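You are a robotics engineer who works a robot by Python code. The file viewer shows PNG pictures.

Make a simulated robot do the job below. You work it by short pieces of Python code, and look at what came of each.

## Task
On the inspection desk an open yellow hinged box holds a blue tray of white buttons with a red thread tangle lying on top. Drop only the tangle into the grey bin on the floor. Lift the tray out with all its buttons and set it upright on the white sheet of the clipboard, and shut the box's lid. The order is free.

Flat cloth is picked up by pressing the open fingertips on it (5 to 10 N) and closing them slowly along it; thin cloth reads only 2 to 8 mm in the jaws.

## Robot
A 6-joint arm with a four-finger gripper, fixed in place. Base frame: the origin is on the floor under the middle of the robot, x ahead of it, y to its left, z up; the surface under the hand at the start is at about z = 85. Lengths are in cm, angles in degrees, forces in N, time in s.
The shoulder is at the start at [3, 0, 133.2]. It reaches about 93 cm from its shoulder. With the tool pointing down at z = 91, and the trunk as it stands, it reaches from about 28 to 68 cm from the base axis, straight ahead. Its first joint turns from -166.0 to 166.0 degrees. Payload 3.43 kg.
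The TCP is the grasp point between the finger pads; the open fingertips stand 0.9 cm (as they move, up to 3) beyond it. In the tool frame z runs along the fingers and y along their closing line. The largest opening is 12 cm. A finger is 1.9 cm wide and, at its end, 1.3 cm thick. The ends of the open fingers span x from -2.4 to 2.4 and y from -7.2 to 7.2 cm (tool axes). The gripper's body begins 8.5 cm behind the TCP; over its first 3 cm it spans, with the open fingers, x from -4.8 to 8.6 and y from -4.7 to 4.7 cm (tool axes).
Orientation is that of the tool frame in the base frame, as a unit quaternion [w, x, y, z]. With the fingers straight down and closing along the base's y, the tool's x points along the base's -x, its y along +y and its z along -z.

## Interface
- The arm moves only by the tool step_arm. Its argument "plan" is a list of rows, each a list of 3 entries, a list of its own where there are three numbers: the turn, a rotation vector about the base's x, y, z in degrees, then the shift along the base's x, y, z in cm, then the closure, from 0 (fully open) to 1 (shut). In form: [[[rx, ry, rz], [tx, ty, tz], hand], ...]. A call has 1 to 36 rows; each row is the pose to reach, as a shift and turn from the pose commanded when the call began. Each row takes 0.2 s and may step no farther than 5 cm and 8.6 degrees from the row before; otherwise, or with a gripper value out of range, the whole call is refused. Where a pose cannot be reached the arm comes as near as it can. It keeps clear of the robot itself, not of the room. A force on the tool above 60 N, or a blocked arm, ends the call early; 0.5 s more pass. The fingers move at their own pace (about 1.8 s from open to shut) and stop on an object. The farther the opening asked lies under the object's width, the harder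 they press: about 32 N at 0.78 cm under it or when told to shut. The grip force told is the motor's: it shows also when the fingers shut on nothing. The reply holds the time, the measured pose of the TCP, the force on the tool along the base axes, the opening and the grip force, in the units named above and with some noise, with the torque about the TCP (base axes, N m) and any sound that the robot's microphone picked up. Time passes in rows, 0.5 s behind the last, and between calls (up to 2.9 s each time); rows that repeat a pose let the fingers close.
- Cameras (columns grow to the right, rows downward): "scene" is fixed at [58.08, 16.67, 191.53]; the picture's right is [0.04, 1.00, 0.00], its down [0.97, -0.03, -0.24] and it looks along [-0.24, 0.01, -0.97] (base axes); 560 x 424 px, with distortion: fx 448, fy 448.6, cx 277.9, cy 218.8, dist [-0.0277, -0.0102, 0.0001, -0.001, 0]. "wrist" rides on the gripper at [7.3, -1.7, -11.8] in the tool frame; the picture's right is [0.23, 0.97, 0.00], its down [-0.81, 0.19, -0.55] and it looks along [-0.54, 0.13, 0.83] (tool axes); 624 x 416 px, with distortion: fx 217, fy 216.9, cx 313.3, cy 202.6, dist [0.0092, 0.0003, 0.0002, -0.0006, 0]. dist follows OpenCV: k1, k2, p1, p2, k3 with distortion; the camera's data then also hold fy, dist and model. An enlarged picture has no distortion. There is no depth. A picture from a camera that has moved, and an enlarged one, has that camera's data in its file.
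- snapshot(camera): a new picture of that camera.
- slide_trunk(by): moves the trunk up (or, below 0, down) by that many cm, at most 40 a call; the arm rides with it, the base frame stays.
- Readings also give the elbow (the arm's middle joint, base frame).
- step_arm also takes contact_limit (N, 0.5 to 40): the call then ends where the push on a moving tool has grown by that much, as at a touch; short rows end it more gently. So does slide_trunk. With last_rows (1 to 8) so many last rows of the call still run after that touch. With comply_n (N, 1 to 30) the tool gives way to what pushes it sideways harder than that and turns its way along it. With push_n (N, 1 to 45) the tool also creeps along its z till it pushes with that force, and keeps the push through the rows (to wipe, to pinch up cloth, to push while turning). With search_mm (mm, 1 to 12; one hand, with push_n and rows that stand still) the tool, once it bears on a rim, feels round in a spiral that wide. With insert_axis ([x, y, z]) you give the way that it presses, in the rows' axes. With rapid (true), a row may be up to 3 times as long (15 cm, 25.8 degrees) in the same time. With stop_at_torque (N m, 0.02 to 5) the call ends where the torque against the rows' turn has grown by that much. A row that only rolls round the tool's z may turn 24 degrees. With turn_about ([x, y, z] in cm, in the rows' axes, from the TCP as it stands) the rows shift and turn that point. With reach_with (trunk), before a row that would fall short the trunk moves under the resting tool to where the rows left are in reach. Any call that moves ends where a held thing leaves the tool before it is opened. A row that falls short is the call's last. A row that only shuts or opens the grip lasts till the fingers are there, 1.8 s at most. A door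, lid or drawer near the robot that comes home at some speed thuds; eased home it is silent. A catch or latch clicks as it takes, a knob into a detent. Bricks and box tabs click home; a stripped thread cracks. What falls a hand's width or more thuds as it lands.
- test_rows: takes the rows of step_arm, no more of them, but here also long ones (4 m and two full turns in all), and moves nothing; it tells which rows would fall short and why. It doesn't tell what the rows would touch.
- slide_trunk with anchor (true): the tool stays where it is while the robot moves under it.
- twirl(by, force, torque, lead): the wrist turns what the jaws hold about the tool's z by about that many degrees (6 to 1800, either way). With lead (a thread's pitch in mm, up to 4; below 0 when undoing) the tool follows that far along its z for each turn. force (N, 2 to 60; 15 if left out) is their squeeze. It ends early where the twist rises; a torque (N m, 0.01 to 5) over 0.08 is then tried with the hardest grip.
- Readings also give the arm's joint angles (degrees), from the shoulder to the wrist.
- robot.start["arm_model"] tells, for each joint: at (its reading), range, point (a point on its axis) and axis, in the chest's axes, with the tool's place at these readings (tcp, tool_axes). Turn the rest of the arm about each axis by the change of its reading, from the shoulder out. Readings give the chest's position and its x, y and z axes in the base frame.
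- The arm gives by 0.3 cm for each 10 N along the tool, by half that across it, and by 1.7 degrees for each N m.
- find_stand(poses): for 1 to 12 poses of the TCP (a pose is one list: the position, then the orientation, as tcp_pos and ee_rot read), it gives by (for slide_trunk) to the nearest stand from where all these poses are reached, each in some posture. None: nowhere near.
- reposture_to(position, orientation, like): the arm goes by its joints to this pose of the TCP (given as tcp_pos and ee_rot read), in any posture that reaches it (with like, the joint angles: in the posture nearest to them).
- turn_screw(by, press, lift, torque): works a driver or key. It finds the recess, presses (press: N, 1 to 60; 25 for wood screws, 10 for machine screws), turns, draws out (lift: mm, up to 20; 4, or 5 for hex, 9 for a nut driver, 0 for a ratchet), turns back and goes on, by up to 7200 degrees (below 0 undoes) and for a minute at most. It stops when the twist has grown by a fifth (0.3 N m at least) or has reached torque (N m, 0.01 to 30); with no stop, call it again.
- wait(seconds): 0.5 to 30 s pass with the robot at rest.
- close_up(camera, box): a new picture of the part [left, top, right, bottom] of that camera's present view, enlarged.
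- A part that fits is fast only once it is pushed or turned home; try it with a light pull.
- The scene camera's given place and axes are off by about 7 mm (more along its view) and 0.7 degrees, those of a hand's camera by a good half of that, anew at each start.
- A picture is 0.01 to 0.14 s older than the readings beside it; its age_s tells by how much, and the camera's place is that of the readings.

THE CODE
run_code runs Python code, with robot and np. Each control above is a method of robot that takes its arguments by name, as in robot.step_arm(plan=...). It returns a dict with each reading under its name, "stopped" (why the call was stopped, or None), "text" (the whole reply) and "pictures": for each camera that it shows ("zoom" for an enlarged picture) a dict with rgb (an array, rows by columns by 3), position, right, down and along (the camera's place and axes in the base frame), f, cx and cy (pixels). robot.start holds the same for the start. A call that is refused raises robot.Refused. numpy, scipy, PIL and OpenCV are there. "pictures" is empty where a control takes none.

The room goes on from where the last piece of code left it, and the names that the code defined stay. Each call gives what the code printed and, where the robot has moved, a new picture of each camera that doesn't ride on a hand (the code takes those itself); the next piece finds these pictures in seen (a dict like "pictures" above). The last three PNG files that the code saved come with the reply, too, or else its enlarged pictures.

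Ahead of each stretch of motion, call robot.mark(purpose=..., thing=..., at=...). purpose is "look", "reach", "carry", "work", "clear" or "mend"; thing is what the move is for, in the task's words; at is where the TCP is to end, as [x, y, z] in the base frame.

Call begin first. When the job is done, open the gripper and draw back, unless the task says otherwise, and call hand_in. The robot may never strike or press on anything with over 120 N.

Request:
begin()

```text
The code runs in /workdir/runs/start0.
clock: 0.0
tcp_pos: [49.76, 10.55, 122.14]
ee_rot: [0.001, 0.0, 1.0, -0.001]
wrist_force: [0.5, -0.4, 0.8]
torque: [-0.01, 0.02, 0.0]
finger_gap: 11.97
finger_force: 0.0
joint angles: [-12.7, 26.9, 0.0, 99.0, 0.0, 54.1, 12.7]
elbow: [21.58, 4.43, 163.18]
trunk travel left (down, up): [-24.3, 19.7]
chest position: [-0.08, 0.02, 133.14]
chest axes: [[1.0, 0.0004, 0.0], [-0.0004, 1.0, 0.0], [0.0, 0.0, 1.0]]
at 0 s; pictures: scene
```

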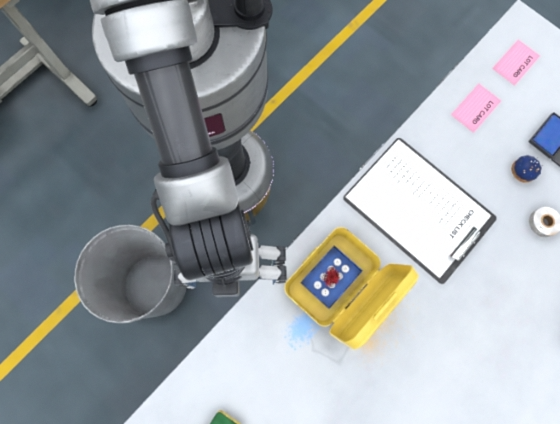

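```python
import cv2, json
from PIL import Image
print({k:(v if k!='pictures' else None) for k,v in robot.start.items()})
p=robot.start['pictures']['scene']
print({k:v for k,v in p.items() if k!='rgb'})
z1=robot.close_up(camera='scene',box=[270,215,430,360])
z2=robot.close_up(camera='scene',box=[295,240,375,315])
w=robot.snapshot(camera='wrist')
for n,r in (('z1',z1),('z2',z2),('w',w)):
    for k,q in r['pictures'].items():
        print(n,k,q['rgb'].shape,{a:b for a,b in q.items() if a!='rgb'})
        Image.fromarray(q['rgb']).save(n+'.png')
```

```text
{'stopped': None, 'text': 'clock: 0.0\ntcp_pos: [49.76, 10.55, 122.14]\nee_rot: [0.001, 0.0, 1.0, -0.001]\nwrist_force: [0.5, -0.4, 0.8]\ntorque: [-0.01, 0.02, 0.0]\nfinger_gap: 11.97\nfinger_force: 0.0\njoint angles: [-12.7, 26.9, 0.0, 99.0, 0.0, 54.1, 12.7]\nelbow: [21.58, 4.43, 163.18]\ntrunk travel left (down, up): [-24.3, 19.7]\nchest position: [-0.08, 0.02, 133.14]\nchest axes: [[1.0, 0.0004, 0.0], [-0.0004, 1.0, 0.0], [0.0, 0.0, 1.0]]', 'clock': 0.0, 'tcp_pos': [49.76, 10.55, 122.14], 'ee_rot': [0.001, 0.0, 1.0, -0.001], 'wrist_force': [0.5, -0.4, 0.8], 'torque': [-0.01, 0.02, 0.0], 'finger_gap': 11.97, 'finger_force': 0.0, 'joint angles': [-12.7, 26.9, 0.0, 99.0, 0.0, 54.1, 12.7], 'elbow': [21.58, 4.43, 163.18], 'trunk travel left (down, up)': [-24.3, 19.7], 'chest position': [-0.08, 0.02, 133.14], 'chest axes': [[1.0, 0.0004, 0.0], [-0.0004, 1.0, 0.0], [0.0, 0.0, 1.0]], 'pictures': None, 'arm_model': {'at': [-12.68, 26.89, 0.0, 99.02, 0.0, 54.09, 12.66], 'range': [[-164.0, 164.0], [-84.0, 118.0], [0.0, 0.0], [2.0, 147.0], [-164.0, 164.0], [-115.0, 115.0], [-172.0, 172.0]], 'point': [[3.0, 0.0, -16.38], [3.0, 0.0, 0.0], [7.68, 1.05, 9.46], [21.82, 4.24, 29.86], [32.19, 6.57, 26.74], [49.73, 10.52, 13.72], [49.73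, 10.52, 6.72]], 'axis': [[0.0, 0.0, -1.0], [-0.2195, 0.9756, 0.0], [0.0, 0.0, 0.0], [-0.2195, 0.9756, 0.0], [0.7902, 0.1778, -0.5865], [-0.2196, 0.9756, 0.0], [0.0, 0.0, -1.0]], 'slides': [False, False, False, False, False, False, False], 'tcp': [49.73, 10.52, -11.08], 'tool_axes': [[-1.0, -0.0004, 0.0], [-0.0004, 1.0, 0.0], [0.0, 0.0, -1.0]]}}
{'position': array([ 58.08,  16.67, 191.53]), 'right': array([0.0354, 0.9994, 0.    ]), 'down': array([ 0.9704, -0.0344, -0.2391]), 'along': array([-0.239 ,  0.0085, -0.971 ]), 'f': 448.0, 'cx': 277.9, 'cy': 218.8, 'fy': 448.6, 'dist': array([-0.0277, -0.0102,  0.0001, -0.001 ,  0.    ]), 'model': 'radial', 'age_s': 0.042}
z1 zoom (420, 560, 3) {'position': array([ 58.08,  16.67, 191.53]), 'right': array([0.0354, 0.9994, 0.    ]), 'down': array([ 0.9704, -0.0344, -0.2391]), 'along': array([-0.239 ,  0.0085, -0.971 ]), 'f': 1289.8, 'cx': 70.5, 'cy': 11.0, 'age_s': 0.042}
z2 zoom (420, 560, 3) {'position': array([ 58.08,  16.67, 191.53]), 'right': array([0.0354, 0.9994, 0.    ]), 'down': array([ 0.9704, -0.0344, -0.2391]), 'along': array([-0.239 ,  0.0085, -0.971 ]), 'f': 2503.5, 'cx': -40.1, 'cy': -118.5, 'age_s': 0.042}
w wrist (416, 624, 3) {'position': array([ 42.52,   8.89, 133.97]), 'right': array([-2.316e-01,  9.729e-01, -2.000e-04]), 'down': array([0.8109, 0.1932, 0.5525]), 'along': array([ 0.5375,  0.1278, -0.8335]), 'f': 217.0, 'cx': 313.3, 'cy': 202.6, 'fy': 216.9, 'dist': array([ 0.0092,  0.0003,  0.0002, -0.0006,  0.    ]), 'model': 'radial', 'age_s': 0.034}
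at 0 s; pictures: z1.png, z2.png, w.png
```

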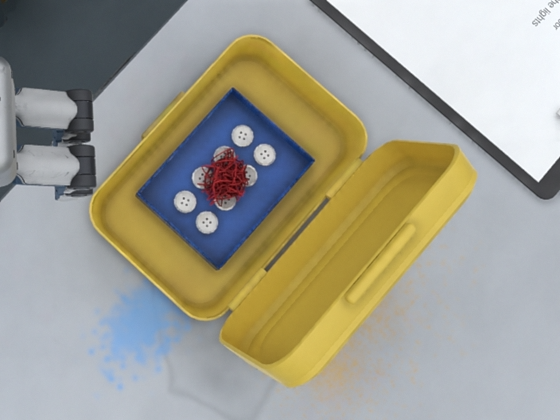

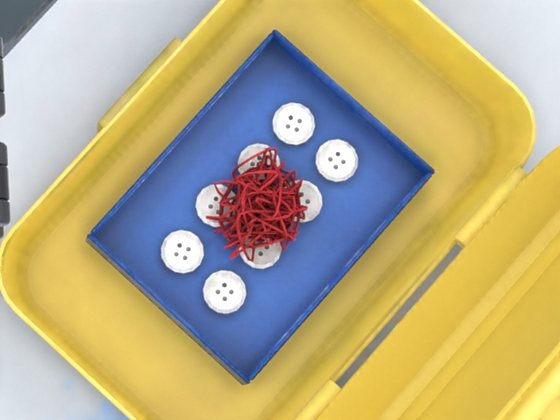

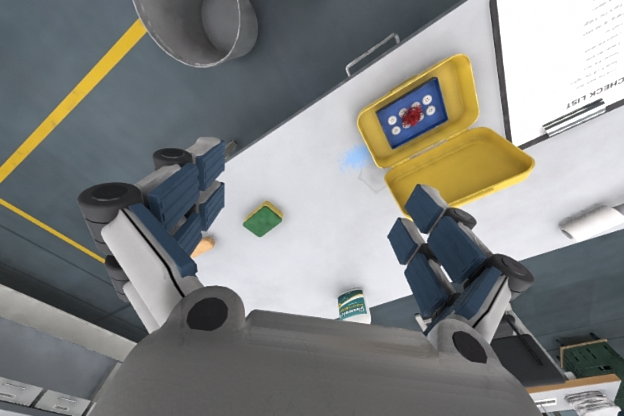

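```python
P={}
def zoom(name,cam,box):
    r=robot.close_up(camera=cam,box=box); q=r['pictures']['zoom']; P[name]=q
    Image.fromarray(q['rgb']).save(name+'.png'); return q
def snap(name,cam):
    r=robot.snapshot(camera=cam); q=r['pictures'][cam]; P[name]=q
    Image.fromarray(q['rgb']).save(name+'.png'); return q
P['z1']=z1['pictures']['zoom'];P['z2']=z2['pictures']['zoom'];P['w']=w['pictures']['wrist'];P['s']=p
def ray(q,u,v):
    if isinstance(q,str): q=P[q]
    K=np.array([[q['f'],0,q['cx']],[0,q.get('fy',q['f']),q['cy']],[0,0,1.]])
    d=np.array(q.get('dist',np.zeros(5)),float)
    x,y=cv2.undistortPoints(np.array([[[u,v]]],float),K,d)[0,0]
    r=np.array(q['along'])+x*np.array(q['right'])+y*np.array(q['down'])
    return np.array(q['position'],float),r/np.linalg.norm(r)
def atz(q,u,v,z):
    o,r=ray(q,u,v); return o+r*(z-o[2])/r[2]
def proj(q,X):
    if isinstance(q,str): q=P[q]
    d=np.array(X,float)-q['position']; c=np.array([d@q['right'],d@q['down'],d@q['along']])
    K=np.array([[q['f'],0,q['cx']],[0,q.get('fy',q['f']),q['cy']],[0,0,1.]])
    return cv2.projectPoints(c[None],np.zeros(3),np.zeros(3),K,np.array(q.get('dist',np.zeros(5)),float))[0][0,0]
def tri(*obs):
    A=np.zeros((3,3));b=np.zeros(3);rs=[]
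    for q,u,v in obs:
        o,r=ray(q,u,v);M=np.eye(3)-np.outer(r,r);A+=M;b+=M@o;rs.append((o,M))
    X=np.linalg.solve(A,b);return X,[round(float(np.linalg.norm(M@(X-o))),2) for o,M in rs]
np.set_printoptions(precision=2,suppress=True)
zoom('w1','wrist',[340,40,550,230])
zoom('w2','wrist',[365,70,460,155])
zoom('z3','scene',[330,125,510,295])
```

```text
at 0 s; pictures: w1.png, w2.png, z3.png
```

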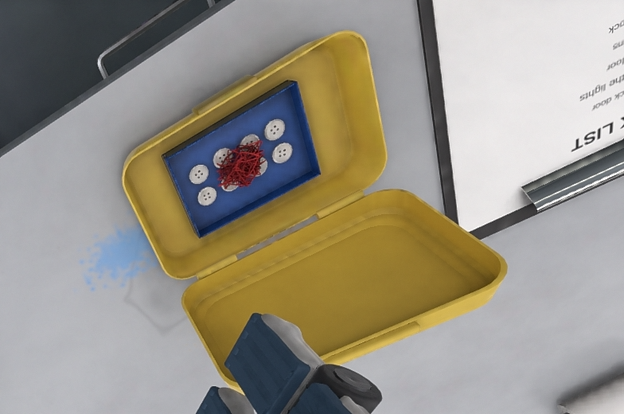

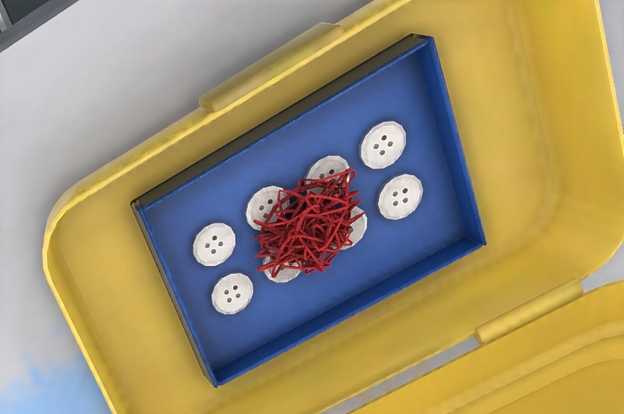

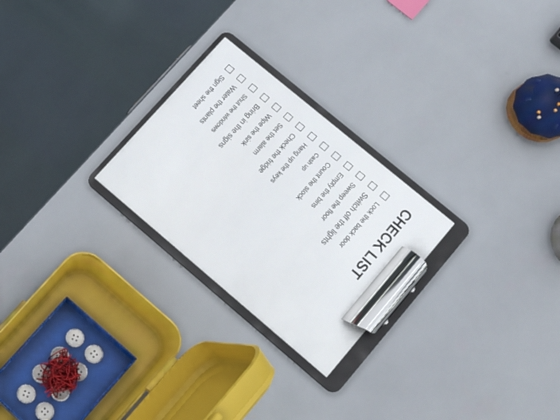

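```python
pairs={'trayA':(('z2',276,31),('w2',431,37)),'trayB':(('z2',434,172),('w2',485,243)),'trayC':(('z2',248,383),('w2',216,386)),'trayD':(('z2',87,237),('w2',137,206)),
'b1':(('z2',293.5,124),('w2',383,145)),'b2':(('z2',337,160),('w2',400,197)),'b3':(('z2',182,251),('w2',214,244)),'b4':(('z2',224.5,292),('w2',232,294)),
'tangle':(('z2',260,205),('w2',308,222)),
'hinge1':(('z2',459,243),('w2',477,336)),'hinge2':(('z1',266,270),('w1',238,258)),
'latch1':(('z2',177,39),('w2',325,22)),'latch2':(('z2',99,124),('w2',200,98)),
'lidlatch1':(('z1',412,226),('w1',419,323)),
'clipcorner':(('z3',328,378),('w1',469,231)),
}
for k,v in pairs.items():
    print(k,*tri(*v))
```

```text
trayA [40.19 30.15 91.11] [0.11, 0.11]
trayB [46.04 36.22 90.59] [0.07, 0.07]
trayC [53.98 28.3  90.64] [0.12, 0.12]
trayD [48.03 22.19 90.91] [0.12, 0.12]
b1 [43.82 30.76 90.11] [0.05, 0.05]
b2 [45.33 32.45 89.94] [0.06, 0.06]
b3 [48.7  25.98 90.18] [0.06, 0.06]
b4 [50.38 27.62 89.97] [0.06, 0.06]
tangle [47.03 29.18 90.32] [0.01, 0.01]
hinge1 [49.09 36.59 92.64] [0.04, 0.04]
hinge2 [54.29 31.51 92.99] [0.05, 0.05]
latch1 [40.61 25.98 92.02] [0.19, 0.19]
latch2 [43.86 22.69 92.21] [0.08, 0.08]
lidlatch1 [ 52.28  39.55 105.  ] [0.01, 0.01]
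clipcorner [47.92 54.49 88.64] [0.25, 0.25]
at 0 s; pictures: none, as the robot has not moved
```

```python
zoom('f1','wrist',[60,120,260,340])
zoom('f2','wrist',[370,170,550,350])
zoom('f3','scene',[160,215,300,320])
```

```text
at 0 s; pictures: f1.png, f2.png, f3.png
```

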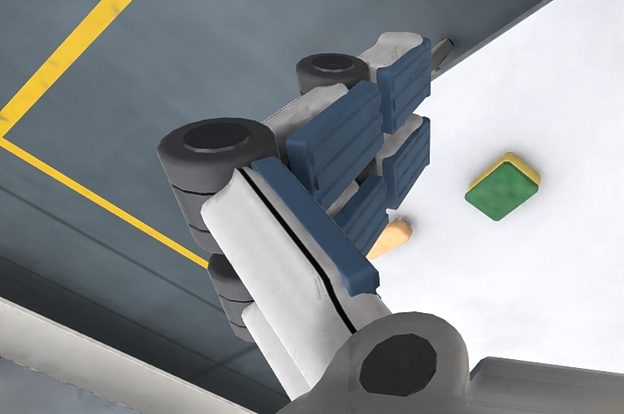

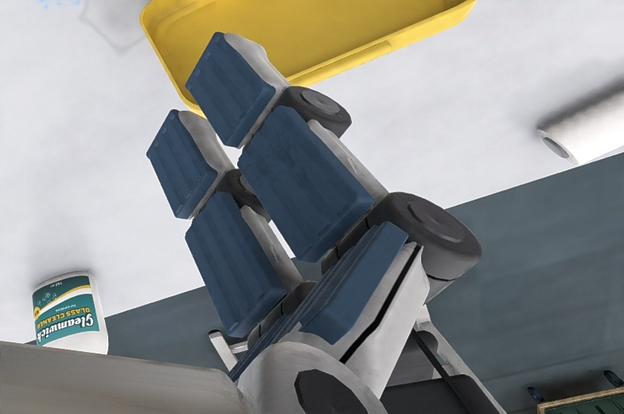

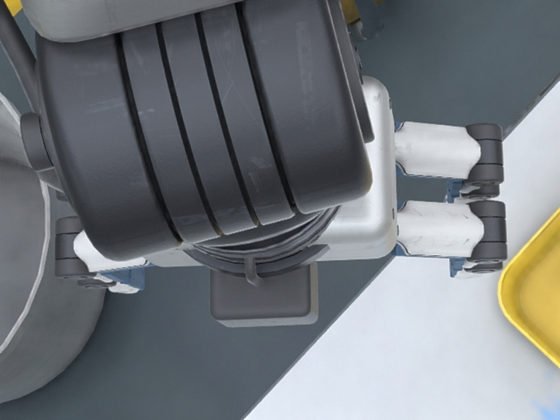

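```python
from scipy.spatial.transform import Rotation as Rot
def R_of(q): return Rot.from_quat([q[1],q[2],q[3],q[0]])
def q_of(R): x=R.as_quat(); return [x[3],x[0],x[1],x[2]]
T0=np.array(robot.start['tcp_pos']);R0=R_of(robot.start['ee_rot'])
def toolpt(q,u,v,T,R,x=2.4):
    o,r=ray(q,u,v);o=R.inv().apply(o-T);r=R.inv().apply(r);return o+r*(x-o[0])/r[0]
for n,(q,u,v) in {'tip pad near':('f2',217,32),'tip back':('f2',262,47),'distal pad start':('f2',275,91),'joint2 c':('f2',320,101),'joint2 outer':('f2',351,120),'mid pad end':('f2',281,106),'mid pad start':('f2',366,200),'joint1 c':('f2',436,222),'joint1 outer':('f2',482,250),
 'L tip pad':('f1',430,39),'L tip back':('f1',385,33),'L j2':('f1',333,62),'L j2 outer':('f1',297,66),'L j1':('f1',216,135),'L j1 outer':('f1',158,148),'L distal start':('f1',386,72),'L mid end':('f1',378,84),'L mid start':('f1',308,148)}.items():
    print(n,toolpt(q,u,v,T0,R0))
print('other edges',toolpt('f2',186,84,T0,R0,0.5),toolpt('f2',173,110,T0,R0,-0.5),toolpt('f2',146,153,T0,R0,-2.4))
for k,v in pairs.items():
    print(k,atz(*v[0],87),atz(*v[1],87))
zoom('bin','scene',[60,210,220,330])
zoom('binw','wrist',[120,0,280,100])
```

```text
tip pad near [2.4  6.21 0.13]
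tip back [ 2.4   7.39 -0.21]
distal pad start [ 2.4   6.47 -2.56]
joint2 c [ 2.4   7.61 -2.59]
joint2 outer [ 2.4   8.   -3.17]
mid pad end [ 2.4   6.26 -3.19]
mid pad start [ 2.4   6.39 -5.84]
joint1 c [ 2.4   7.58 -6.08]
joint1 outer [ 2.4   8.02 -6.58]
L tip pad [ 2.4  -5.58  0.12]
L tip back [ 2.4  -6.73 -0.17]
L j2 [ 2.4  -6.91 -2.57]
L j2 outer [ 2.4  -7.39 -3.12]
L j1 [ 2.4  -7.01 -5.98]
L j1 outer [ 2.4  -7.43 -6.54]
L distal start [ 2.4  -5.74 -2.52]
L mid end [ 2.4  -5.64 -3.18]
L mid start [ 2.4  -5.64 -5.89]
other edges [0.5  6.33 0.37] [-0.5   6.41  0.4 ] [-2.4   6.38  0.49]
trayA [39.35 30.74 87.  ] [40.08 32.13 87.  ]
trayB [45.55 36.95 87.  ] [46.4  38.45 87.  ]
trayC [53.92 28.63 87.  ] [54.85 30.02 87.  ]
trayD [47.74 22.32 87.  ] [48.44 23.5  87.  ]
b1 [43.33 31.22 87.  ] [43.95 32.28 87.  ]
b2 [44.91 32.93 87.  ] [45.58 33.98 87.  ]
b3 [48.46 26.24 87.  ] [49.1  27.27 87.  ]
b4 [50.2 27.9 87. ] [50.86 28.92 87.  ]
tangle [46.67 29.59 87.  ] [47.36 30.73 87.  ]
hinge1 [48.53 37.75 87.  ] [50.03 40.34 87.  ]
hinge2 [54.1  32.37 87.  ] [55.96 34.86 87.  ]
latch1 [39.54 26.53 87.  ] [40.57 27.92 87.  ]
latch2 [43.04 23.05 87.  ] [44.09 24.36 87.  ]
lidlatch1 [51.06 44.32 87.  ] [58.36 58.6  87.  ]
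clipcorner [48. 55. 87.] [47.89 56.27 87.  ]
at 0 s; pictures: bin.png, binw.png
```

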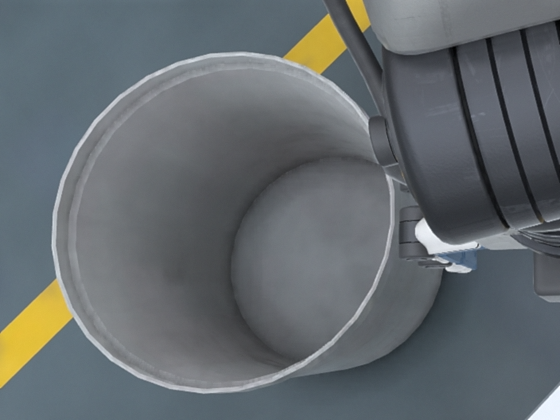

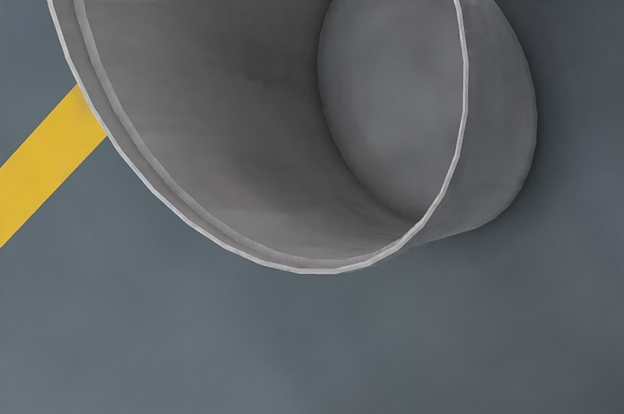

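```python
from scipy.optimize import least_squares
def circ(pts):
    pts=np.array(pts)[:,:2];A=np.c_[2*pts,np.ones(len(pts))];s=np.linalg.lstsq(A,(pts**2).sum(1),rcond=None)[0];r=np.sqrt(s[2]+s[:2]@s[:2]);return s[:2],r,np.std(np.linalg.norm(pts-s[:2],axis=1))
rim=[(53,250),(61,185),(92,126),(146,78),(213,54),(280,58),(340,92),(392,200),(385,262),(352,320),(300,365),(200,391),(110,358),(70,310)]
bot=[(231,265),(240,222),(268,185),(310,162),(350,157),(240,310),(265,343),(295,360)]
rimw=[(52,0),(80,90),(130,172),(210,243),(300,271),(370,258),(420,225),(458,150),(466,70),(457,0)]
print(circ([atz('bin',*a,0.7) for a in bot]))
for z in (30,40,45,50,55,60,65):
    print(z,circ([atz('bin',*a,z) for a in rim]),circ([atz('binw',*a,z) for a in rimw]))
# desk edge
for z in (85,87):
  print([atz('s',*a,z) for a in [(125,423),(520,1),(305,231)]])
  print('sheet',[atz('z3',*a,z+.4) for a in [(224,37),(455,224),(328,378),(95,179)]], 'clip',[atz('z3',*a,z+1) for a in [(412,249),(343,319)]])
```

```text
(array([ 37.94, -34.72]), np.float64(12.656573661601081), np.float64(0.04753153203256708))
30 (array([ 36.31, -38.56]), np.float64(17.61531576753215), np.float64(0.06313626690829299)) (array([ 38.1, -38.6]), np.float64(18.481228228749025), np.float64(0.2424765732260956))
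40 (array([ 37.66, -35.14]), np.float64(16.524786716115486), np.float64(0.059227626599474066)) (array([ 38.53, -34.03]), np.float64(16.703674296965747), np.float64(0.2191547906709352))
45 (array([ 38.33, -33.43]), np.float64(15.979522190407097), np.float64(0.05727330644506315)) (array([ 38.74, -31.75]), np.float64(15.814897331074128), np.float64(0.20749389939335264))
50 (array([ 39.  , -31.72]), np.float64(15.43425766469859), np.float64(0.05531898629065399)) (array([ 38.95, -29.46]), np.float64(14.926120365182355), np.float64(0.19583300811577162))
55 (array([ 39.68, -30.01]), np.float64(14.88899313899024), np.float64(0.05336466613624329)) (array([ 39.16, -27.18]), np.float64(14.037343399290885), np.float64(0.1841721168381879))
60 (array([ 40.35, -28.3 ]), np.float64(14.343728613281803), np.float64(0.05141034598183108)) (array([ 39.38, -24.9 ]), np.float64(13.148566433399186), np.float64(0.17251122556060552))
65 (array([ 41.03, -26.59]), np.float64(13.798464087573358), np.float64(0.04945602582741905)) (array([ 39.59, -22.61]), np.float64(12.259789467507597), np.float64(0.16085033428302356))
[array([ 77.27, -17.96,  85.  ]), array([-29.39,  88.76,  85.  ]), array([35.14, 24.08, 85.  ])]
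sheet [array([12.15, 49.09, 85.4 ]), array([33.02, 70.14, 85.4 ]), array([47.84, 55.59, 85.4 ]), array([27.07, 34.55, 85.4 ])] clip [array([35.54, 65.21, 86.  ]), array([42.25, 57.52, 86.  ])]
[array([ 76.91, -17.31,  87.  ]), array([-27.75,  87.4 ,  87.  ]), array([35.57, 23.95, 87.  ])]
sheet [array([13.01, 48.48, 87.4 ]), array([33.49, 69.13, 87.4 ]), array([48.04, 54.85, 87.4 ]), array([27.65, 34.21, 87.4 ])] clip [array([35.97, 64.29, 88.  ]), array([42.55, 56.75, 88.  ])]
at 0 s; pictures: none, as the robot has not moved
```

```python
from scipy.interpolate import CubicSpline, PchipInterpolator
from scipy.spatial.transform import Slerp
RD=R_of([0,0,1,0])
def yawR(a): return Rot.from_euler('z',a,degrees=True)*RD
S={'p':np.array([49.73,10.53,122.12]),'R':RD,'g':0.0,'last':robot.start}
POSE={k:(T0,R0) for k in ('w','w1','w2','f1','f2','binw')}
def show(r):
    print({k:r.get(k) for k in ('stopped','clock','tcp_pos','ee_rot','wrist_force','torque','finger_gap','finger_force','joint angles')})
    for l in r['text'].split('\n'):
        if not l.startswith(('clock','tcp_pos','ee_rot','wrist_force','torque','finger_','joint','elbow','trunk','chest')): print('  >',l)
def rows_of(poses):
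    return [[[float(x) for x in (R*S['R'].inv()).as_rotvec(degrees=True)],[float(x) for x in (np.array(p)-S['p'])],float(np.clip(g,0,1))] for p,R,g in poses]
def run(poses,**kw):
    r=robot.step_arm(plan=rows_of(poses),**kw);S['last']=r
    if r['stopped']: S['p']=np.array(r['tcp_pos']);S['R']=R_of(r['ee_rot']);S['g']=poses[-1][2]
    else: S['p'],S['R'],S['g']=np.array(poses[-1][0],float),poses[-1][1],poses[-1][2]
    show(r);return r
def ease(t): return 0.5-0.5*np.cos(np.pi*np.clip(t,0,1))
def bez(ctrl,s):
    c=[np.array(x,float) for x in ctrl]
    while len(c)>1: c=[a*(1-s)+b*s for a,b in zip(c[:-1],c[1:])]
    return c[0]
def path(ctrl,R=None,g=None,step=3.5,astep=7,rwin=(0,1),gwin=(0,1),nmin=3,start=None):
    p0,R0_,g0=start if start else (S['p'],S['R'],S['g'])
    R=R0_ if R is None else R; g=g0 if g is None else g
    ss=np.linspace(0,1,400);pts=np.array([bez([p0]+list(ctrl),s) for s in ss]);L=np.r_[0,np.cumsum(np.linalg.norm(np.diff(pts,axis=0),axis=1))]+ss*1e-6
    rv=(R*R0_.inv()).as_rotvec()
    for n in range(nmin,80):
        out=[]
        for i in range(1,n+1):
            f=ease(i/n);s=np.interp(f*L[-1],L,ss)
            fr=f if rwin==(0,1) else ease((i/n-rwin[0])/(rwin[1]-rwin[0]))
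            fg=np.clip((i/n-gwin[0])/(gwin[1]-gwin[0]),0,1)
            out.append((bez([p0]+list(ctrl),s),Rot.from_rotvec(rv*fr)*R0_,g0+(g-g0)*fg))
        a=[(p0,R0_,g0)]+out
        if max(np.linalg.norm(x[0]-y[0]) for x,y in zip(a,a[1:]))<=step and max(np.degrees((y[1]*x[1].inv()).magnitude()) for x,y in zip(a,a[1:]))<=astep: return out
def gap(w): return 1-w/12
def wsnap(name):
    q=snap(name,'wrist');POSE[name]=(np.array(S['last']['tcp_pos']),R_of(S['last']['ee_rot']));return q
def wzoom(name,box):
    q=zoom(name,'wrist',[int(round(b)) for b in box]);POSE[name]=(np.array(S['last']['tcp_pos']),R_of(S['last']['ee_rot']));return q
pl=path([[47.5,26,118],[47.2,30.3,112],[47.2,30.3,102]],yawR(45),gap(6),gwin=(0,0.8))
print(len(pl),robot.test_rows(plan=rows_of(pl))['text'])
robot.mark(purpose='reach',thing='red thread tangle',at=[47.2,30.3,89])
r=run(pl)
wsnap('a0')
```

```text
14 every row is in reach
{'stopped': None, 'clock': 3.3, 'tcp_pos': [47.28, 30.21, 101.99], 'ee_rot': [0.002, -0.384, 0.923, -0.002], 'wrist_force': [-0.3, -0.5, 0.1], 'torque': [0.02, -0.01, -0.02], 'finger_gap': 6.06, 'finger_force': 0.1, 'joint angles': [-34.5, 54.6, 0.0, 88.4, -0.4, 36.9, -10.2]}
at 3 s; pictures: scene, a0.png
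```

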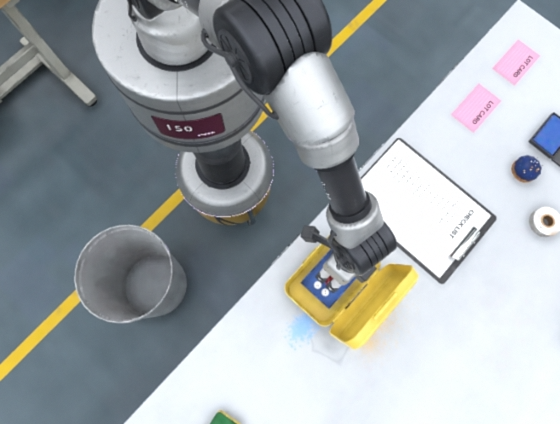

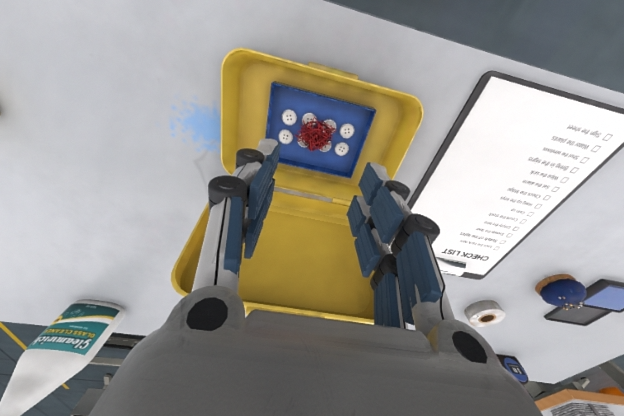

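```python
wzoom('a1',[245,75,395,185]);wzoom('a2',[205,40,445,220]);wzoom('a3',[400,60,624,290])
```

```text
at 3 s; pictures: a1.png, a2.png, a3.png
```

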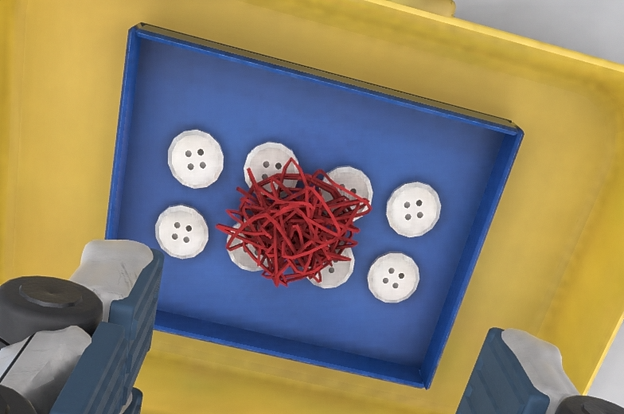

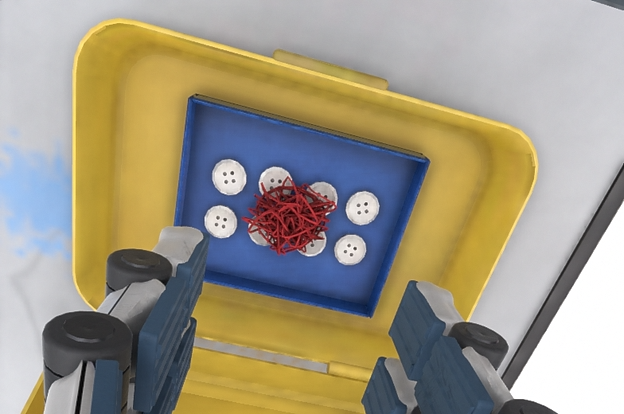

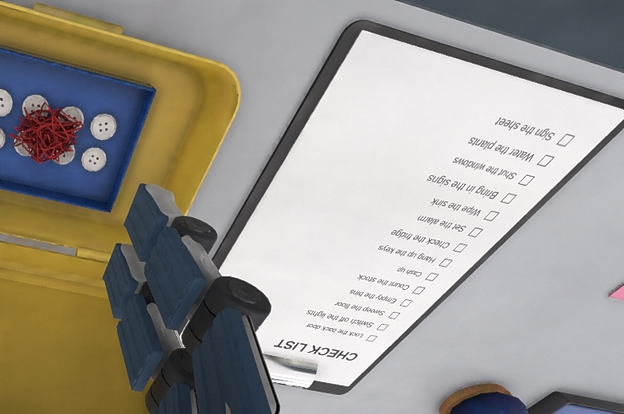

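```python
wzoom('a4',[195,130,315,260]);wzoom('a5',[335,150,455,270]);zoom('z4','scene',[280,205,420,310])
```

```text
at 3 s; pictures: a4.png, a5.png, z4.png
```

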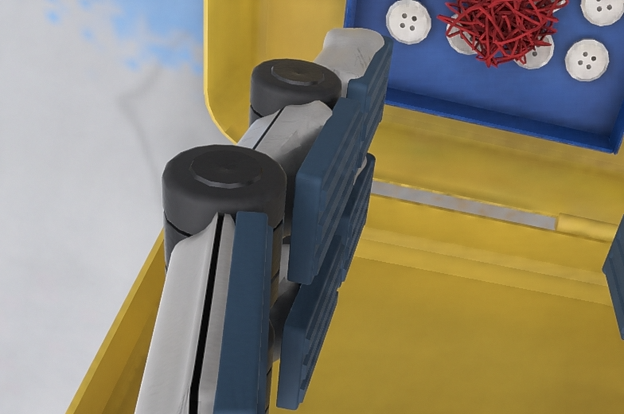

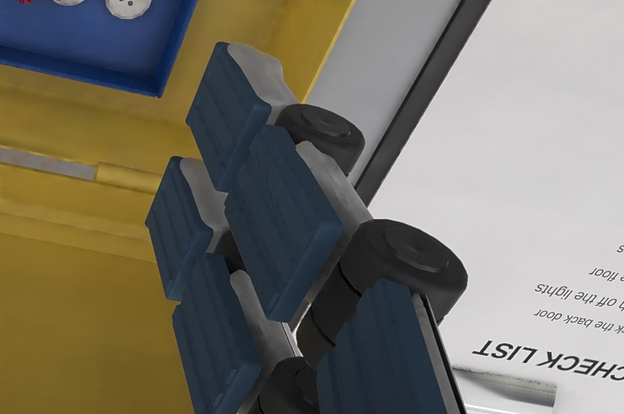

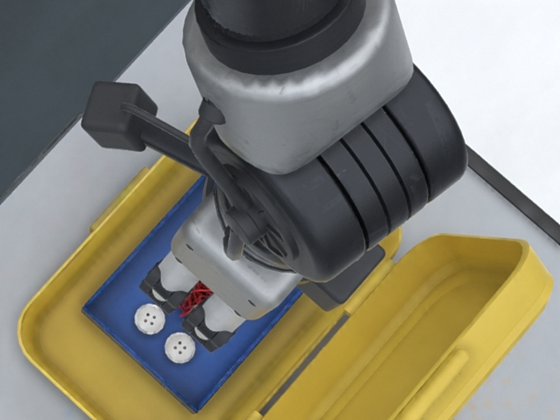

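```python
OBS={k:list(v) for k,v in pairs.items() if k not in('tangle','latch1','latch2','hinge2','lidlatch1')}
OBS['trayA'].append(('a1',523,131));OBS['trayB'].append(('a1',428,388));OBS['trayD'].append(('a1',131,28))
OBS['b1'].append(('a1',413,209));OBS['b2'].append(('a1',393.5,277.5));OBS['b3'].append(('a1',195.5,159));OBS['b4'].append(('a1',181.5,232.5))
OBS['hinge1'].append(('a2',329,368))
OBS['clipcorner']=[('z3',328,378),('w1',469,231)]
OBS['sheetNear']=[('z3',95,179),('a3',362,31)]
OBS['sheetFar']=[('z3',455,224),('a3',349,386)]
OBS['cb1']=[('z3',229,69),('a3',566,141)]
OBS['cb12']=[('z3',385,196),('a3',371,338)]
FING=[('f2',217,32,2.4,5.985,0),('f1',430,39,2.4,-5.985,0),('f2',186,84,0.5,5.985,0),('f2',173,110,-0.5,5.985,0),('f2',146,153,-2.4,5.985,0),('f1',430,118,-0.5,-5.985,0),('f1',430,94,0.5,-5.985,0),('f1',429,162,-2.4,-5.985,0),
('a5',218,42,2.4,3.02,1),('a5',186,122,0.5,3.02,1),('a5',171,157,-0.5,3.02,1),('a5',146,222,-2.4,3.02,1),('a4',392,38,2.4,-3.02,1),('a4',375,156,-0.5,-3.02,1)]
CAL={'w':np.zeros(6),'s':np.zeros(6)}
def cam(name,cal=None):
    cal=cal or CAL;q=dict(P[name])
    if name in POSE:
        R=POSE[name][1];e=cal['w'];dR=R*Rot.from_rotvec(e[3:],degrees=True)*R.inv();dp=R.apply(e[:3])
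    else:
        e=cal['s'];dR=Rot.from_rotvec(e[3:],degrees=True);dp=e[:3]
    q['position']=np.array(q['position'])+dp
    for k in('right','down','along'):q[k]=dR.apply(q[k])
    return q
def bundle(verbose=True):
    keys=list(OBS);X0=np.concatenate([tri(*OBS[k])[0] for k in keys]);nf=max(f[5] for f in FING)+1
    def res(x):
        cal={'w':x[:6],'s':x[6:12]};zt=x[12:12+nf];X=x[12+nf:].reshape(-1,3);C={}
        def c(n):
            if n not in C:C[n]=cam(n,cal)
            return C[n]
        r=list(x[:3]/0.3)+list(x[3:6]/0.35)+list(x[6:9]/np.array([.6,.6,1.]))+list(x[9:12]/0.6)
        for k,Xk in zip(keys,X):
            for n,u,v in OBS[k]:
                r+=list((proj(c(n),Xk)-[u,v])/P[n]['f']/(0.0025 if n in POSE else 0.0008))
        for n,u,v,fx,fy,i in FING:
            T,R=POSE[n];r+=list((proj(c(n),T+R.apply([fx,fy,zt[i]]))-[u,v])/P[n]['f']/0.006)
        return np.array(r)
    s=least_squares(res,np.r_[np.zeros(12),np.ones(nf),X0],loss='soft_l1')
    CAL['w']=s.x[:6];CAL['s']=s.x[6:12];cov=np.linalg.inv(s.jac.T@s.jac);sd=np.sqrt(np.diag(cov))
    X=dict(zip(keys,s.x[12+nf:].reshape(-1,3)))
    if verbose:
        print(CAL,'tips',s.x[12:12+nf],sd[12:12+nf],'cost',s.cost,'max',np.abs(s.fun).max())
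        for k,d in zip(keys,sd[12+nf:].reshape(-1,3)):print(k,X[k],d)
    return X
X=bundle()
```

```text
{'w': array([ 0.15, -0.28,  0.03,  0.02, -0.31,  0.17]), 's': array([ 0.09, -0.01,  0.37,  0.44, -0.42, -0.23])} tips [0.43 2.13] [0.31 0.32] cost 18.303370992649356 max 6.818333154712312
trayA [40.26 31.58 87.43] [0.08 0.15 0.6 ]
trayB [46.52 37.76 87.61] [0.09 0.2  0.53]
trayC [54.85 29.42 87.64] [0.15 0.16 0.61]
trayD [48.63 23.16 87.24] [0.11 0.08 0.49]
b1 [44.14 32.19 86.52] [0.07 0.16 0.59]
b2 [45.76 33.9  86.55] [0.08 0.17 0.57]
b3 [49.3  27.14 86.56] [0.11 0.1  0.52]
b4 [51.07 28.81 86.54] [0.13 0.12 0.51]
hinge1 [49.71 38.04 90.09] [0.11 0.2  0.49]
clipcorner [48.37 56.28 86.67] [0.28 0.49 0.85]
sheetNear [28.21 35.36 86.35] [0.26 0.2  0.61]
sheetFar [34.13 70.91 86.25] [0.2  0.55 0.54]
cb1 [17.04 50.11 86.29] [0.35 0.37 0.55]
cb12 [31.05 64.37 86.14] [0.2  0.48 0.54]
at 3 s; pictures: none, as the robot has not moved
```

```python
def ctri(*o): return tri(*[(cam(n),u,v) for n,u,v in o])
def redmask(n):
    a=P[n]['rgb'].astype(int);return (a[...,0]>a[...,1]*1.7+10)&(a[...,0]>a[...,2]*1.4+10)
ob=[]
for n in('z2','w2','a1'):
    m=cv2.morphologyEx(redmask(n).astype(np.uint8),cv2.MORPH_CLOSE,np.ones((9,9),np.uint8));v,u=np.nonzero(m);ob.append((n,u.mean(),v.mean()))
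print(ob,ctri(*ob));TG=ctri(*ob)[0]
U=np.array([1,-1,0])/2**.5;N=np.array([1,1,0])/2**.5;Z=np.array([0,0,1.])
C0=np.array([47.56,30.48,0])
def loc(X): X=np.array(X)-C0;return np.array([X@U,X@N,X@Z]).T
def glob(u,n,z): return C0+u*U+n*N+z*Z
for n in('z2','w2','a1'):
    v,u=np.nonzero(redmask(n));c=cam(n);L=loc([atz(c,a,b,TG[2]) for a,b in list(zip(u,v))[::7]]);print(n,np.percentile(L[:,:2],[0.3,5,50,95,99.7],axis=0).T)
wzoom('a6',[290,112,342,158])
```

```text
[('z2', np.float64(258.9048399106478), np.float64(204.93938942665673)), ('w2', np.float64(308.53149289734654), np.float64(224.08214955775932)), ('a1', np.float64(294.4938508504143), np.float64(223.02337549062364))] (array([47.57, 30.38, 87.21]), [0.03, 0.0, 0.04])
z2 [[-1.97 -1.52  0.05  1.76  2.18]
 [-1.69 -1.32  0.05  1.4   1.87]]
w2 [[-2.08 -1.57  0.07  1.83  2.32]
 [-1.89 -1.45 -0.    1.49  1.97]]
a1 [[-2.   -1.55  0.07  1.76  2.35]
 [-1.83 -1.44 -0.02  1.46  1.94]]
at 3 s; pictures: a6.png
```

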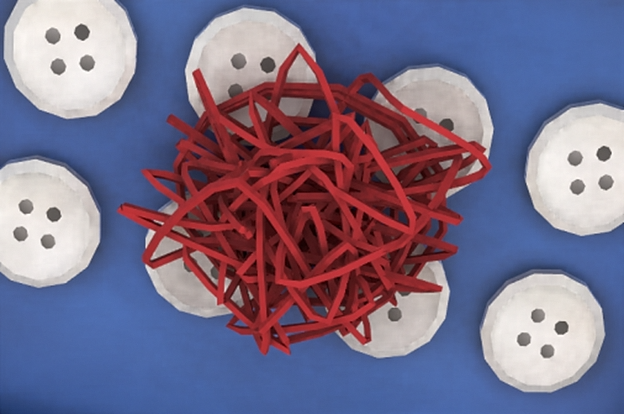

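```python
def tp(n,u,v,x=2.4): return toolpt(cam(n),u,v,*POSE[n],x=x)
print('pivot',tp('w',207,314,2.9),tp('w',470,347,2.9),tp('w',207,314,2.5),'j1 open',tp('f2',436,222),tp('f1',216,135),'j1 6',tp('a5',418,247),tp('a4',226,165),'j2 open',tp('f2',320,101),tp('f1',333,62),'j2 6',tp('a5',325,121),tp('a4',297,71))
r=run(path([[47.6,30.4,97],[47.6,30.4,92]],g=gap(5.4),step=2.5))
wsnap('b0');wzoom('b1',[215,110,415,260]);wzoom('b2',[150,40,500,300])
```

```text
pivot [ 2.9  -3.   -9.52] [ 2.9   2.7  -9.54] [ 2.5  -3.1  -9.31] j1 open [ 2.4   7.46 -5.97] [ 2.4  -7.45 -5.82] j1 6 [ 2.4   4.32 -4.15] [ 2.4  -4.45 -4.04] j2 open [ 2.4   7.45 -2.44] [ 2.4  -7.33 -2.35] j2 6 [ 2.4   4.17 -0.83] [ 2.4  -4.35 -0.68]
{'stopped': None, 'clock': 5.2, 'tcp_pos': [47.49, 30.33, 92.05], 'ee_rot': [0.001, -0.384, 0.924, 0.001], 'wrist_force': [-0.8, -0.4, 0.7], 'torque': [-0.02, -0.01, 0.02], 'finger_gap': 5.47, 'finger_force': 0.0, 'joint angles': [-34.3, 67.9, 0.0, 81.5, 0.0, 30.5, -10.8]}
at 5 s; pictures: scene, b0.png, b1.png, b2.png
```

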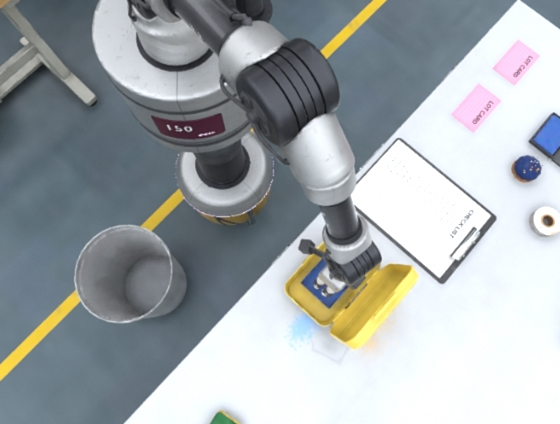

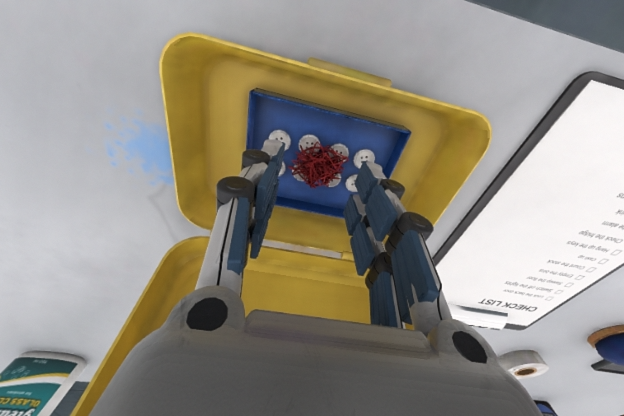

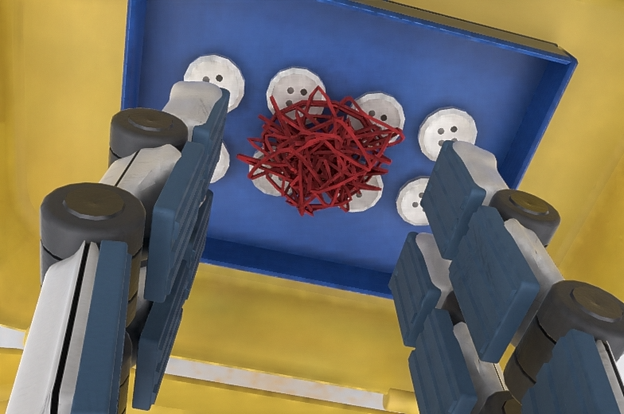

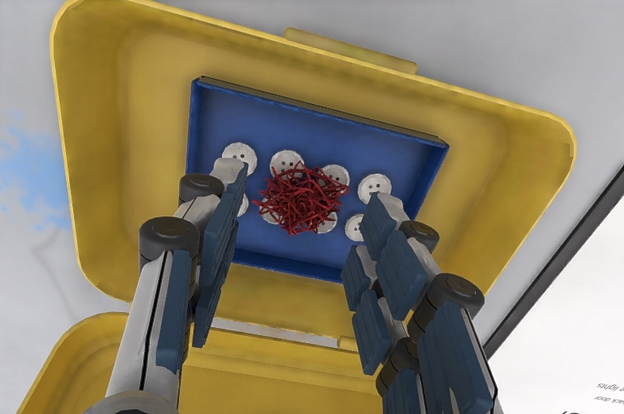

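```python
OBS['b1'].append(('b1',448,136));OBS['b3'].append(('b1',213.5,84));OBS['trayA'].append(('b1',577,61));OBS['trayD'].append(('b2',193,80));OBS['hinge1'].append(('b2',339,342))
OBS['sheetNear'].append(('b0',591,80.5))
OBS['thr1']=[('a6',300,46),('b1',319,87)];OBS['thr2']=[('a6',120,208),('b1',238,156)];OBS['thr3']=[('a6',196,71),('b1',272,98)]
OBS['trayDbot']=[('a1',141,23),('b2',202,76)];OBS['trayAbot']=[('a1',511,120),('b1',555,44)]
FING+=[('b1',448,141,2.4,2.72,2),('b1',229,90,2.4,-2.72,2),('b1',411,232,-0.5,2.72,2),('b1',389,285,-2.4,2.72,2),('b1',420,203,0.5,2.72,2),('b1',213,191,-0.5,-2.72,2)]
X=bundle()
for k in X: print(k,loc(X[k]))
m=cv2.morphologyEx(redmask('b1').astype(np.uint8),cv2.MORPH_CLOSE,np.ones((9,9),np.uint8));v,u=np.nonzero(m);ob.append(('b1',u.mean(),v.mean()));print(ctri(*ob))
```

```text
{'w': array([-0.08, -0.05, -0.03,  0.29,  0.66,  1.06]), 's': array([-0.07,  0.08,  0.12,  0.2 , -0.25, -1.25])} tips [0.47 2.15 2.37] [0.31 0.32 0.32] cost 44.20536585852694 max 7.790784181272404
trayA [40.1  31.47 87.68] [0.08 0.13 0.43]
trayB [46.46 37.54 87.68] [0.07 0.17 0.46]
trayC [54.58 29.12 87.61] [0.11 0.14 0.53]
trayD [48.3  22.98 87.39] [0.08 0.05 0.39]
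b1 [43.93 32.07 86.51] [0.06 0.14 0.45]
b2 [45.63 33.7  86.73] [0.07 0.15 0.5 ]
b3 [49.02 26.94 86.48] [0.09 0.08 0.43]
b4 [50.81 28.55 86.74] [0.09 0.1  0.45]
hinge1 [49.63 37.88 89.8 ] [0.08 0.14 0.35]
clipcorner [48.53 55.98 86.64] [0.31 0.39 0.75]
sheetNear [28.09 35.45 86.31] [0.13 0.13 0.34]
sheetFar [34.57 71.15 85.55] [0.19 0.42 0.46]
cb1 [17.18 50.46 86.13] [0.29 0.3  0.45]
cb12 [31.39 64.59 85.59] [0.19 0.37 0.46]
thr1 [46.44 28.61 86.56] [0.12 0.19 0.81]
thr2 [49.68 29.05 86.66] [0.19 0.17 0.64]
thr3 [47.8  28.15 86.51] [0.17 0.17 0.77]
trayDbot [48.55 22.93 84.64] [0.26 0.08 1.14]
trayAbot [40.12 31.34 86.18] [0.12 0.23 0.66]
trayA [-5.97 -4.57 87.68]
trayB [-5.77  4.21 87.68]
trayC [ 5.93  4.   87.61]
trayD [ 5.83 -4.78 87.39]
b1 [-3.69 -1.44 86.51]
b2 [-3.64  0.91 86.73]
b3 [ 3.54 -1.47 86.48]
b4 [ 3.67  0.93 86.74]
hinge1 [-3.76  6.7  89.8 ]
clipcorner [-17.34  18.72  86.64]
sheetNear [-17.28 -10.25  86.31]
sheetFar [-37.94  19.57  85.55]
cb1 [-35.61  -7.35  86.13]
cb12 [-35.55  12.68  85.59]
thr1 [ 0.53 -2.11 86.56]
thr2 [ 2.51  0.49 86.66]
thr3 [ 1.81 -1.48 86.51]
trayDbot [ 6.03 -4.64 84.64]
trayAbot [-5.87 -4.65 86.18]
(array([47.36, 30.2 , 87.22]), [0.03, 0.06, 0.09, 0.09])
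at 5 s; pictures: none, as the robot has not moved
```

```python
for k in OBS:
    print(k,[(n,np.round(proj(cam(n),X[k])-[u,v],1).tolist()) for n,u,v in OBS[k]])
zt=[0.47,2.15,2.37]
for n,u,v,fx,fy,i in FING:
    T,R=POSE[n];print(n,fx,fy,proj(cam(n),T+R.apply([fx,fy,zt[i]]))-[u,v])
for n in POSE: print(n,P[n]['position'],np.round(np.array(P[n]['along'])*100,2),np.round(np.array(P[n]['right'])*100,2),P[n]['f'],P[n]['cx'],P[n]['cy'])
```

```text
trayA [('z2', [-1.0, -1.1]), ('w2', [-1.6, -0.3]), ('a1', [2.6, -1.0]), ('b1', [-0.8, 1.4])]
trayB [('z2', [-0.2, 0.1]), ('w2', [-1.0, 0.9]), ('a1', [1.1, 0.1])]
trayC [('z2', [0.2, -0.3]), ('w2', [-0.6, 0.3])]
trayD [('z2', [0.2, 0.3]), ('w2', [-0.4, 3.0]), ('a1', [2.1, -3.0]), ('b2', [-0.2, 0.3])]
b1 [('z2', [0.2, -0.7]), ('w2', [-1.9, -0.6]), ('a1', [2.9, -1.2]), ('b1', [-1.1, 1.1])]
b2 [('z2', [-0.6, 0.4]), ('w2', [-0.8, 0.8]), ('a1', [1.3, 0.3])]
b3 [('z2', [-0.2, 0.5]), ('w2', [-1.5, -0.6]), ('a1', [2.2, -2.5]), ('b1', [-0.4, 1.5])]
b4 [('z2', [-0.1, 0.0]), ('w2', [0.1, 0.9]), ('a1', [0.3, -0.3])]
hinge1 [('z2', [0.8, 0.6]), ('w2', [-0.7, -1.0]), ('a2', [0.8, -2.2]), ('b2', [-0.3, 0.6])]
clipcorner [('z3', [0.3, -6.8]), ('w1', [-1.4, 2.1])]
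sheetNear [('z3', [-0.7, -0.1]), ('a3', [0.4, -1.6]), ('b0', [-0.1, 0.7])]
sheetFar [('z3', [-0.0, -0.1]), ('a3', [-0.1, 0.0])]
cb1 [('z3', [0.7, 0.7]), ('a3', [0.2, -0.6])]
cb12 [('z3', [0.1, 0.7]), ('a3', [0.6, -0.3])]
thr1 [('a6', [6.9, -0.5]), ('b1', [-1.0, 0.1])]
thr2 [('a6', [5.6, 0.7]), ('b1', [-0.9, -0.2])]
thr3 [('a6', [6.9, 0.4]), ('b1', [-1.0, -0.1])]
trayDbot [('a1', [-0.5, -1.1]), ('b2', [0.1, 0.3])]
trayAbot [('a1', [1.0, -2.1]), ('b1', [-0.5, 0.8])]
f2 2.4 5.985 [-3.44 -7.66]
f1 2.4 -5.985 [-3.36 -0.77]
f2 0.5 5.985 [-2.35 -3.25]
f2 -0.5 5.985 [-3.51 -2.53]
f2 -2.4 5.985 [-0.89  0.46]
f1 -0.5 -5.985 [-2.78  3.29]
f1 0.5 -5.985 [-2.97  0.8 ]
f1 -2.4 -5.985 [-1.46  4.46]
a5 2.4 3.02 [ 2.36 -8.97]
a5 0.5 3.02 [ 3.39 -5.63]
a5 -0.5 3.02 [ 3.63 -0.89]
a5 -2.4 3.02 [3.06 2.93]
a4 2.4 -3.02 [-0.47 -2.75]
a4 -0.5 -3.02 [-0.02  3.43]
b1 2.4 2.72 [-0.59 -5.95]
b1 2.4 -2.72 [ 3.58 -0.56]
b1 -0.5 2.72 [1.26 0.38]
b1 -2.4 2.72 [3.56 1.94]
b1 0.5 2.72 [ 3.63 -2.08]
b1 -0.5 -2.72 [3.72 3.85]
w [ 42.52   8.89 133.97] [ 53.75  12.78 -83.35] [-23.16  97.29  -0.02] 217.0 313.3 202.6
w1 [ 42.52   8.89 133.97] [ 53.75  12.78 -83.35] [-23.16  97.29  -0.02] 474.4 26.5 353.8
w2 [ 42.52   8.89 133.97] [ 53.75  12.78 -83.35] [-23.16  97.29  -0.02] 1059.7 -171.0 645.5
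f1 [ 42.52   8.89 133.97] [ 53.75  12.78 -83.35] [-23.16  97.29  -0.02] 409.7 597.5 155.6
f2 [ 42.52   8.89 133.97] [ 53.75  12.78 -83.35] [-23.16  97.29  -0.02] 501.0 -24.0 75.2
binw [ 42.52   8.89 133.97] [ 53.75  12.78 -83.35] [-23.16  97.29  -0.02] 855.6 753.7 803.5
a0 [ 43.42  23.95 113.86] [ 29.39  46.8  -83.34] [-85.14  52.44  -0.56] 217.0 313.3 202.6
a1 [ 43.42  23.95 113.86] [ 29.39  46.8  -83.34] [-85.14  52.44  -0.56] 818.5 286.5 480.1
a2 [ 43.42  23.95 113.86] [ 29.39  46.8  -83.34] [-85.14  52.44  -0.56] 501.0 284.8 373.6
a3 [ 43.42  23.95 113.86] [ 29.39  46.8  -83.34] [-85.14  52.44  -0.56] 391.8 42.6 256.3
a4 [ 43.42  23.95 113.86] [ 29.39  46.8  -83.34] [-85.14  52.44  -0.56] 690.8 496.7 231.0
a5 [ 43.42  23.95 113.86] [ 29.39  46.8  -83.34] [-85.14  52.44  -0.56] 749.0 30.7 181.3
a6 [ 43.42  23.95 113.86] [ 29.39  46.8  -83.34] [-85.14  52.44  -0.56] 1956.3 287.5 815.8
b0 [ 43.68  23.91 103.93] [ 28.99  47.08 -83.32] [-85.17  52.4   -0.03] 217.0 313.3 202.6
b1 [ 43.68  23.91 103.93] [ 28.99  47.08 -83.32] [-85.17  52.4   -0.03] 599.2 307.0 255.2
b2 [ 43.68  23.91 103.93] [ 28.99  47.08 -83.32] [-85.17  52.4   -0.03] 346.6 293.1 258.5
at 5 s; pictures: none, as the robot has not moved
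```

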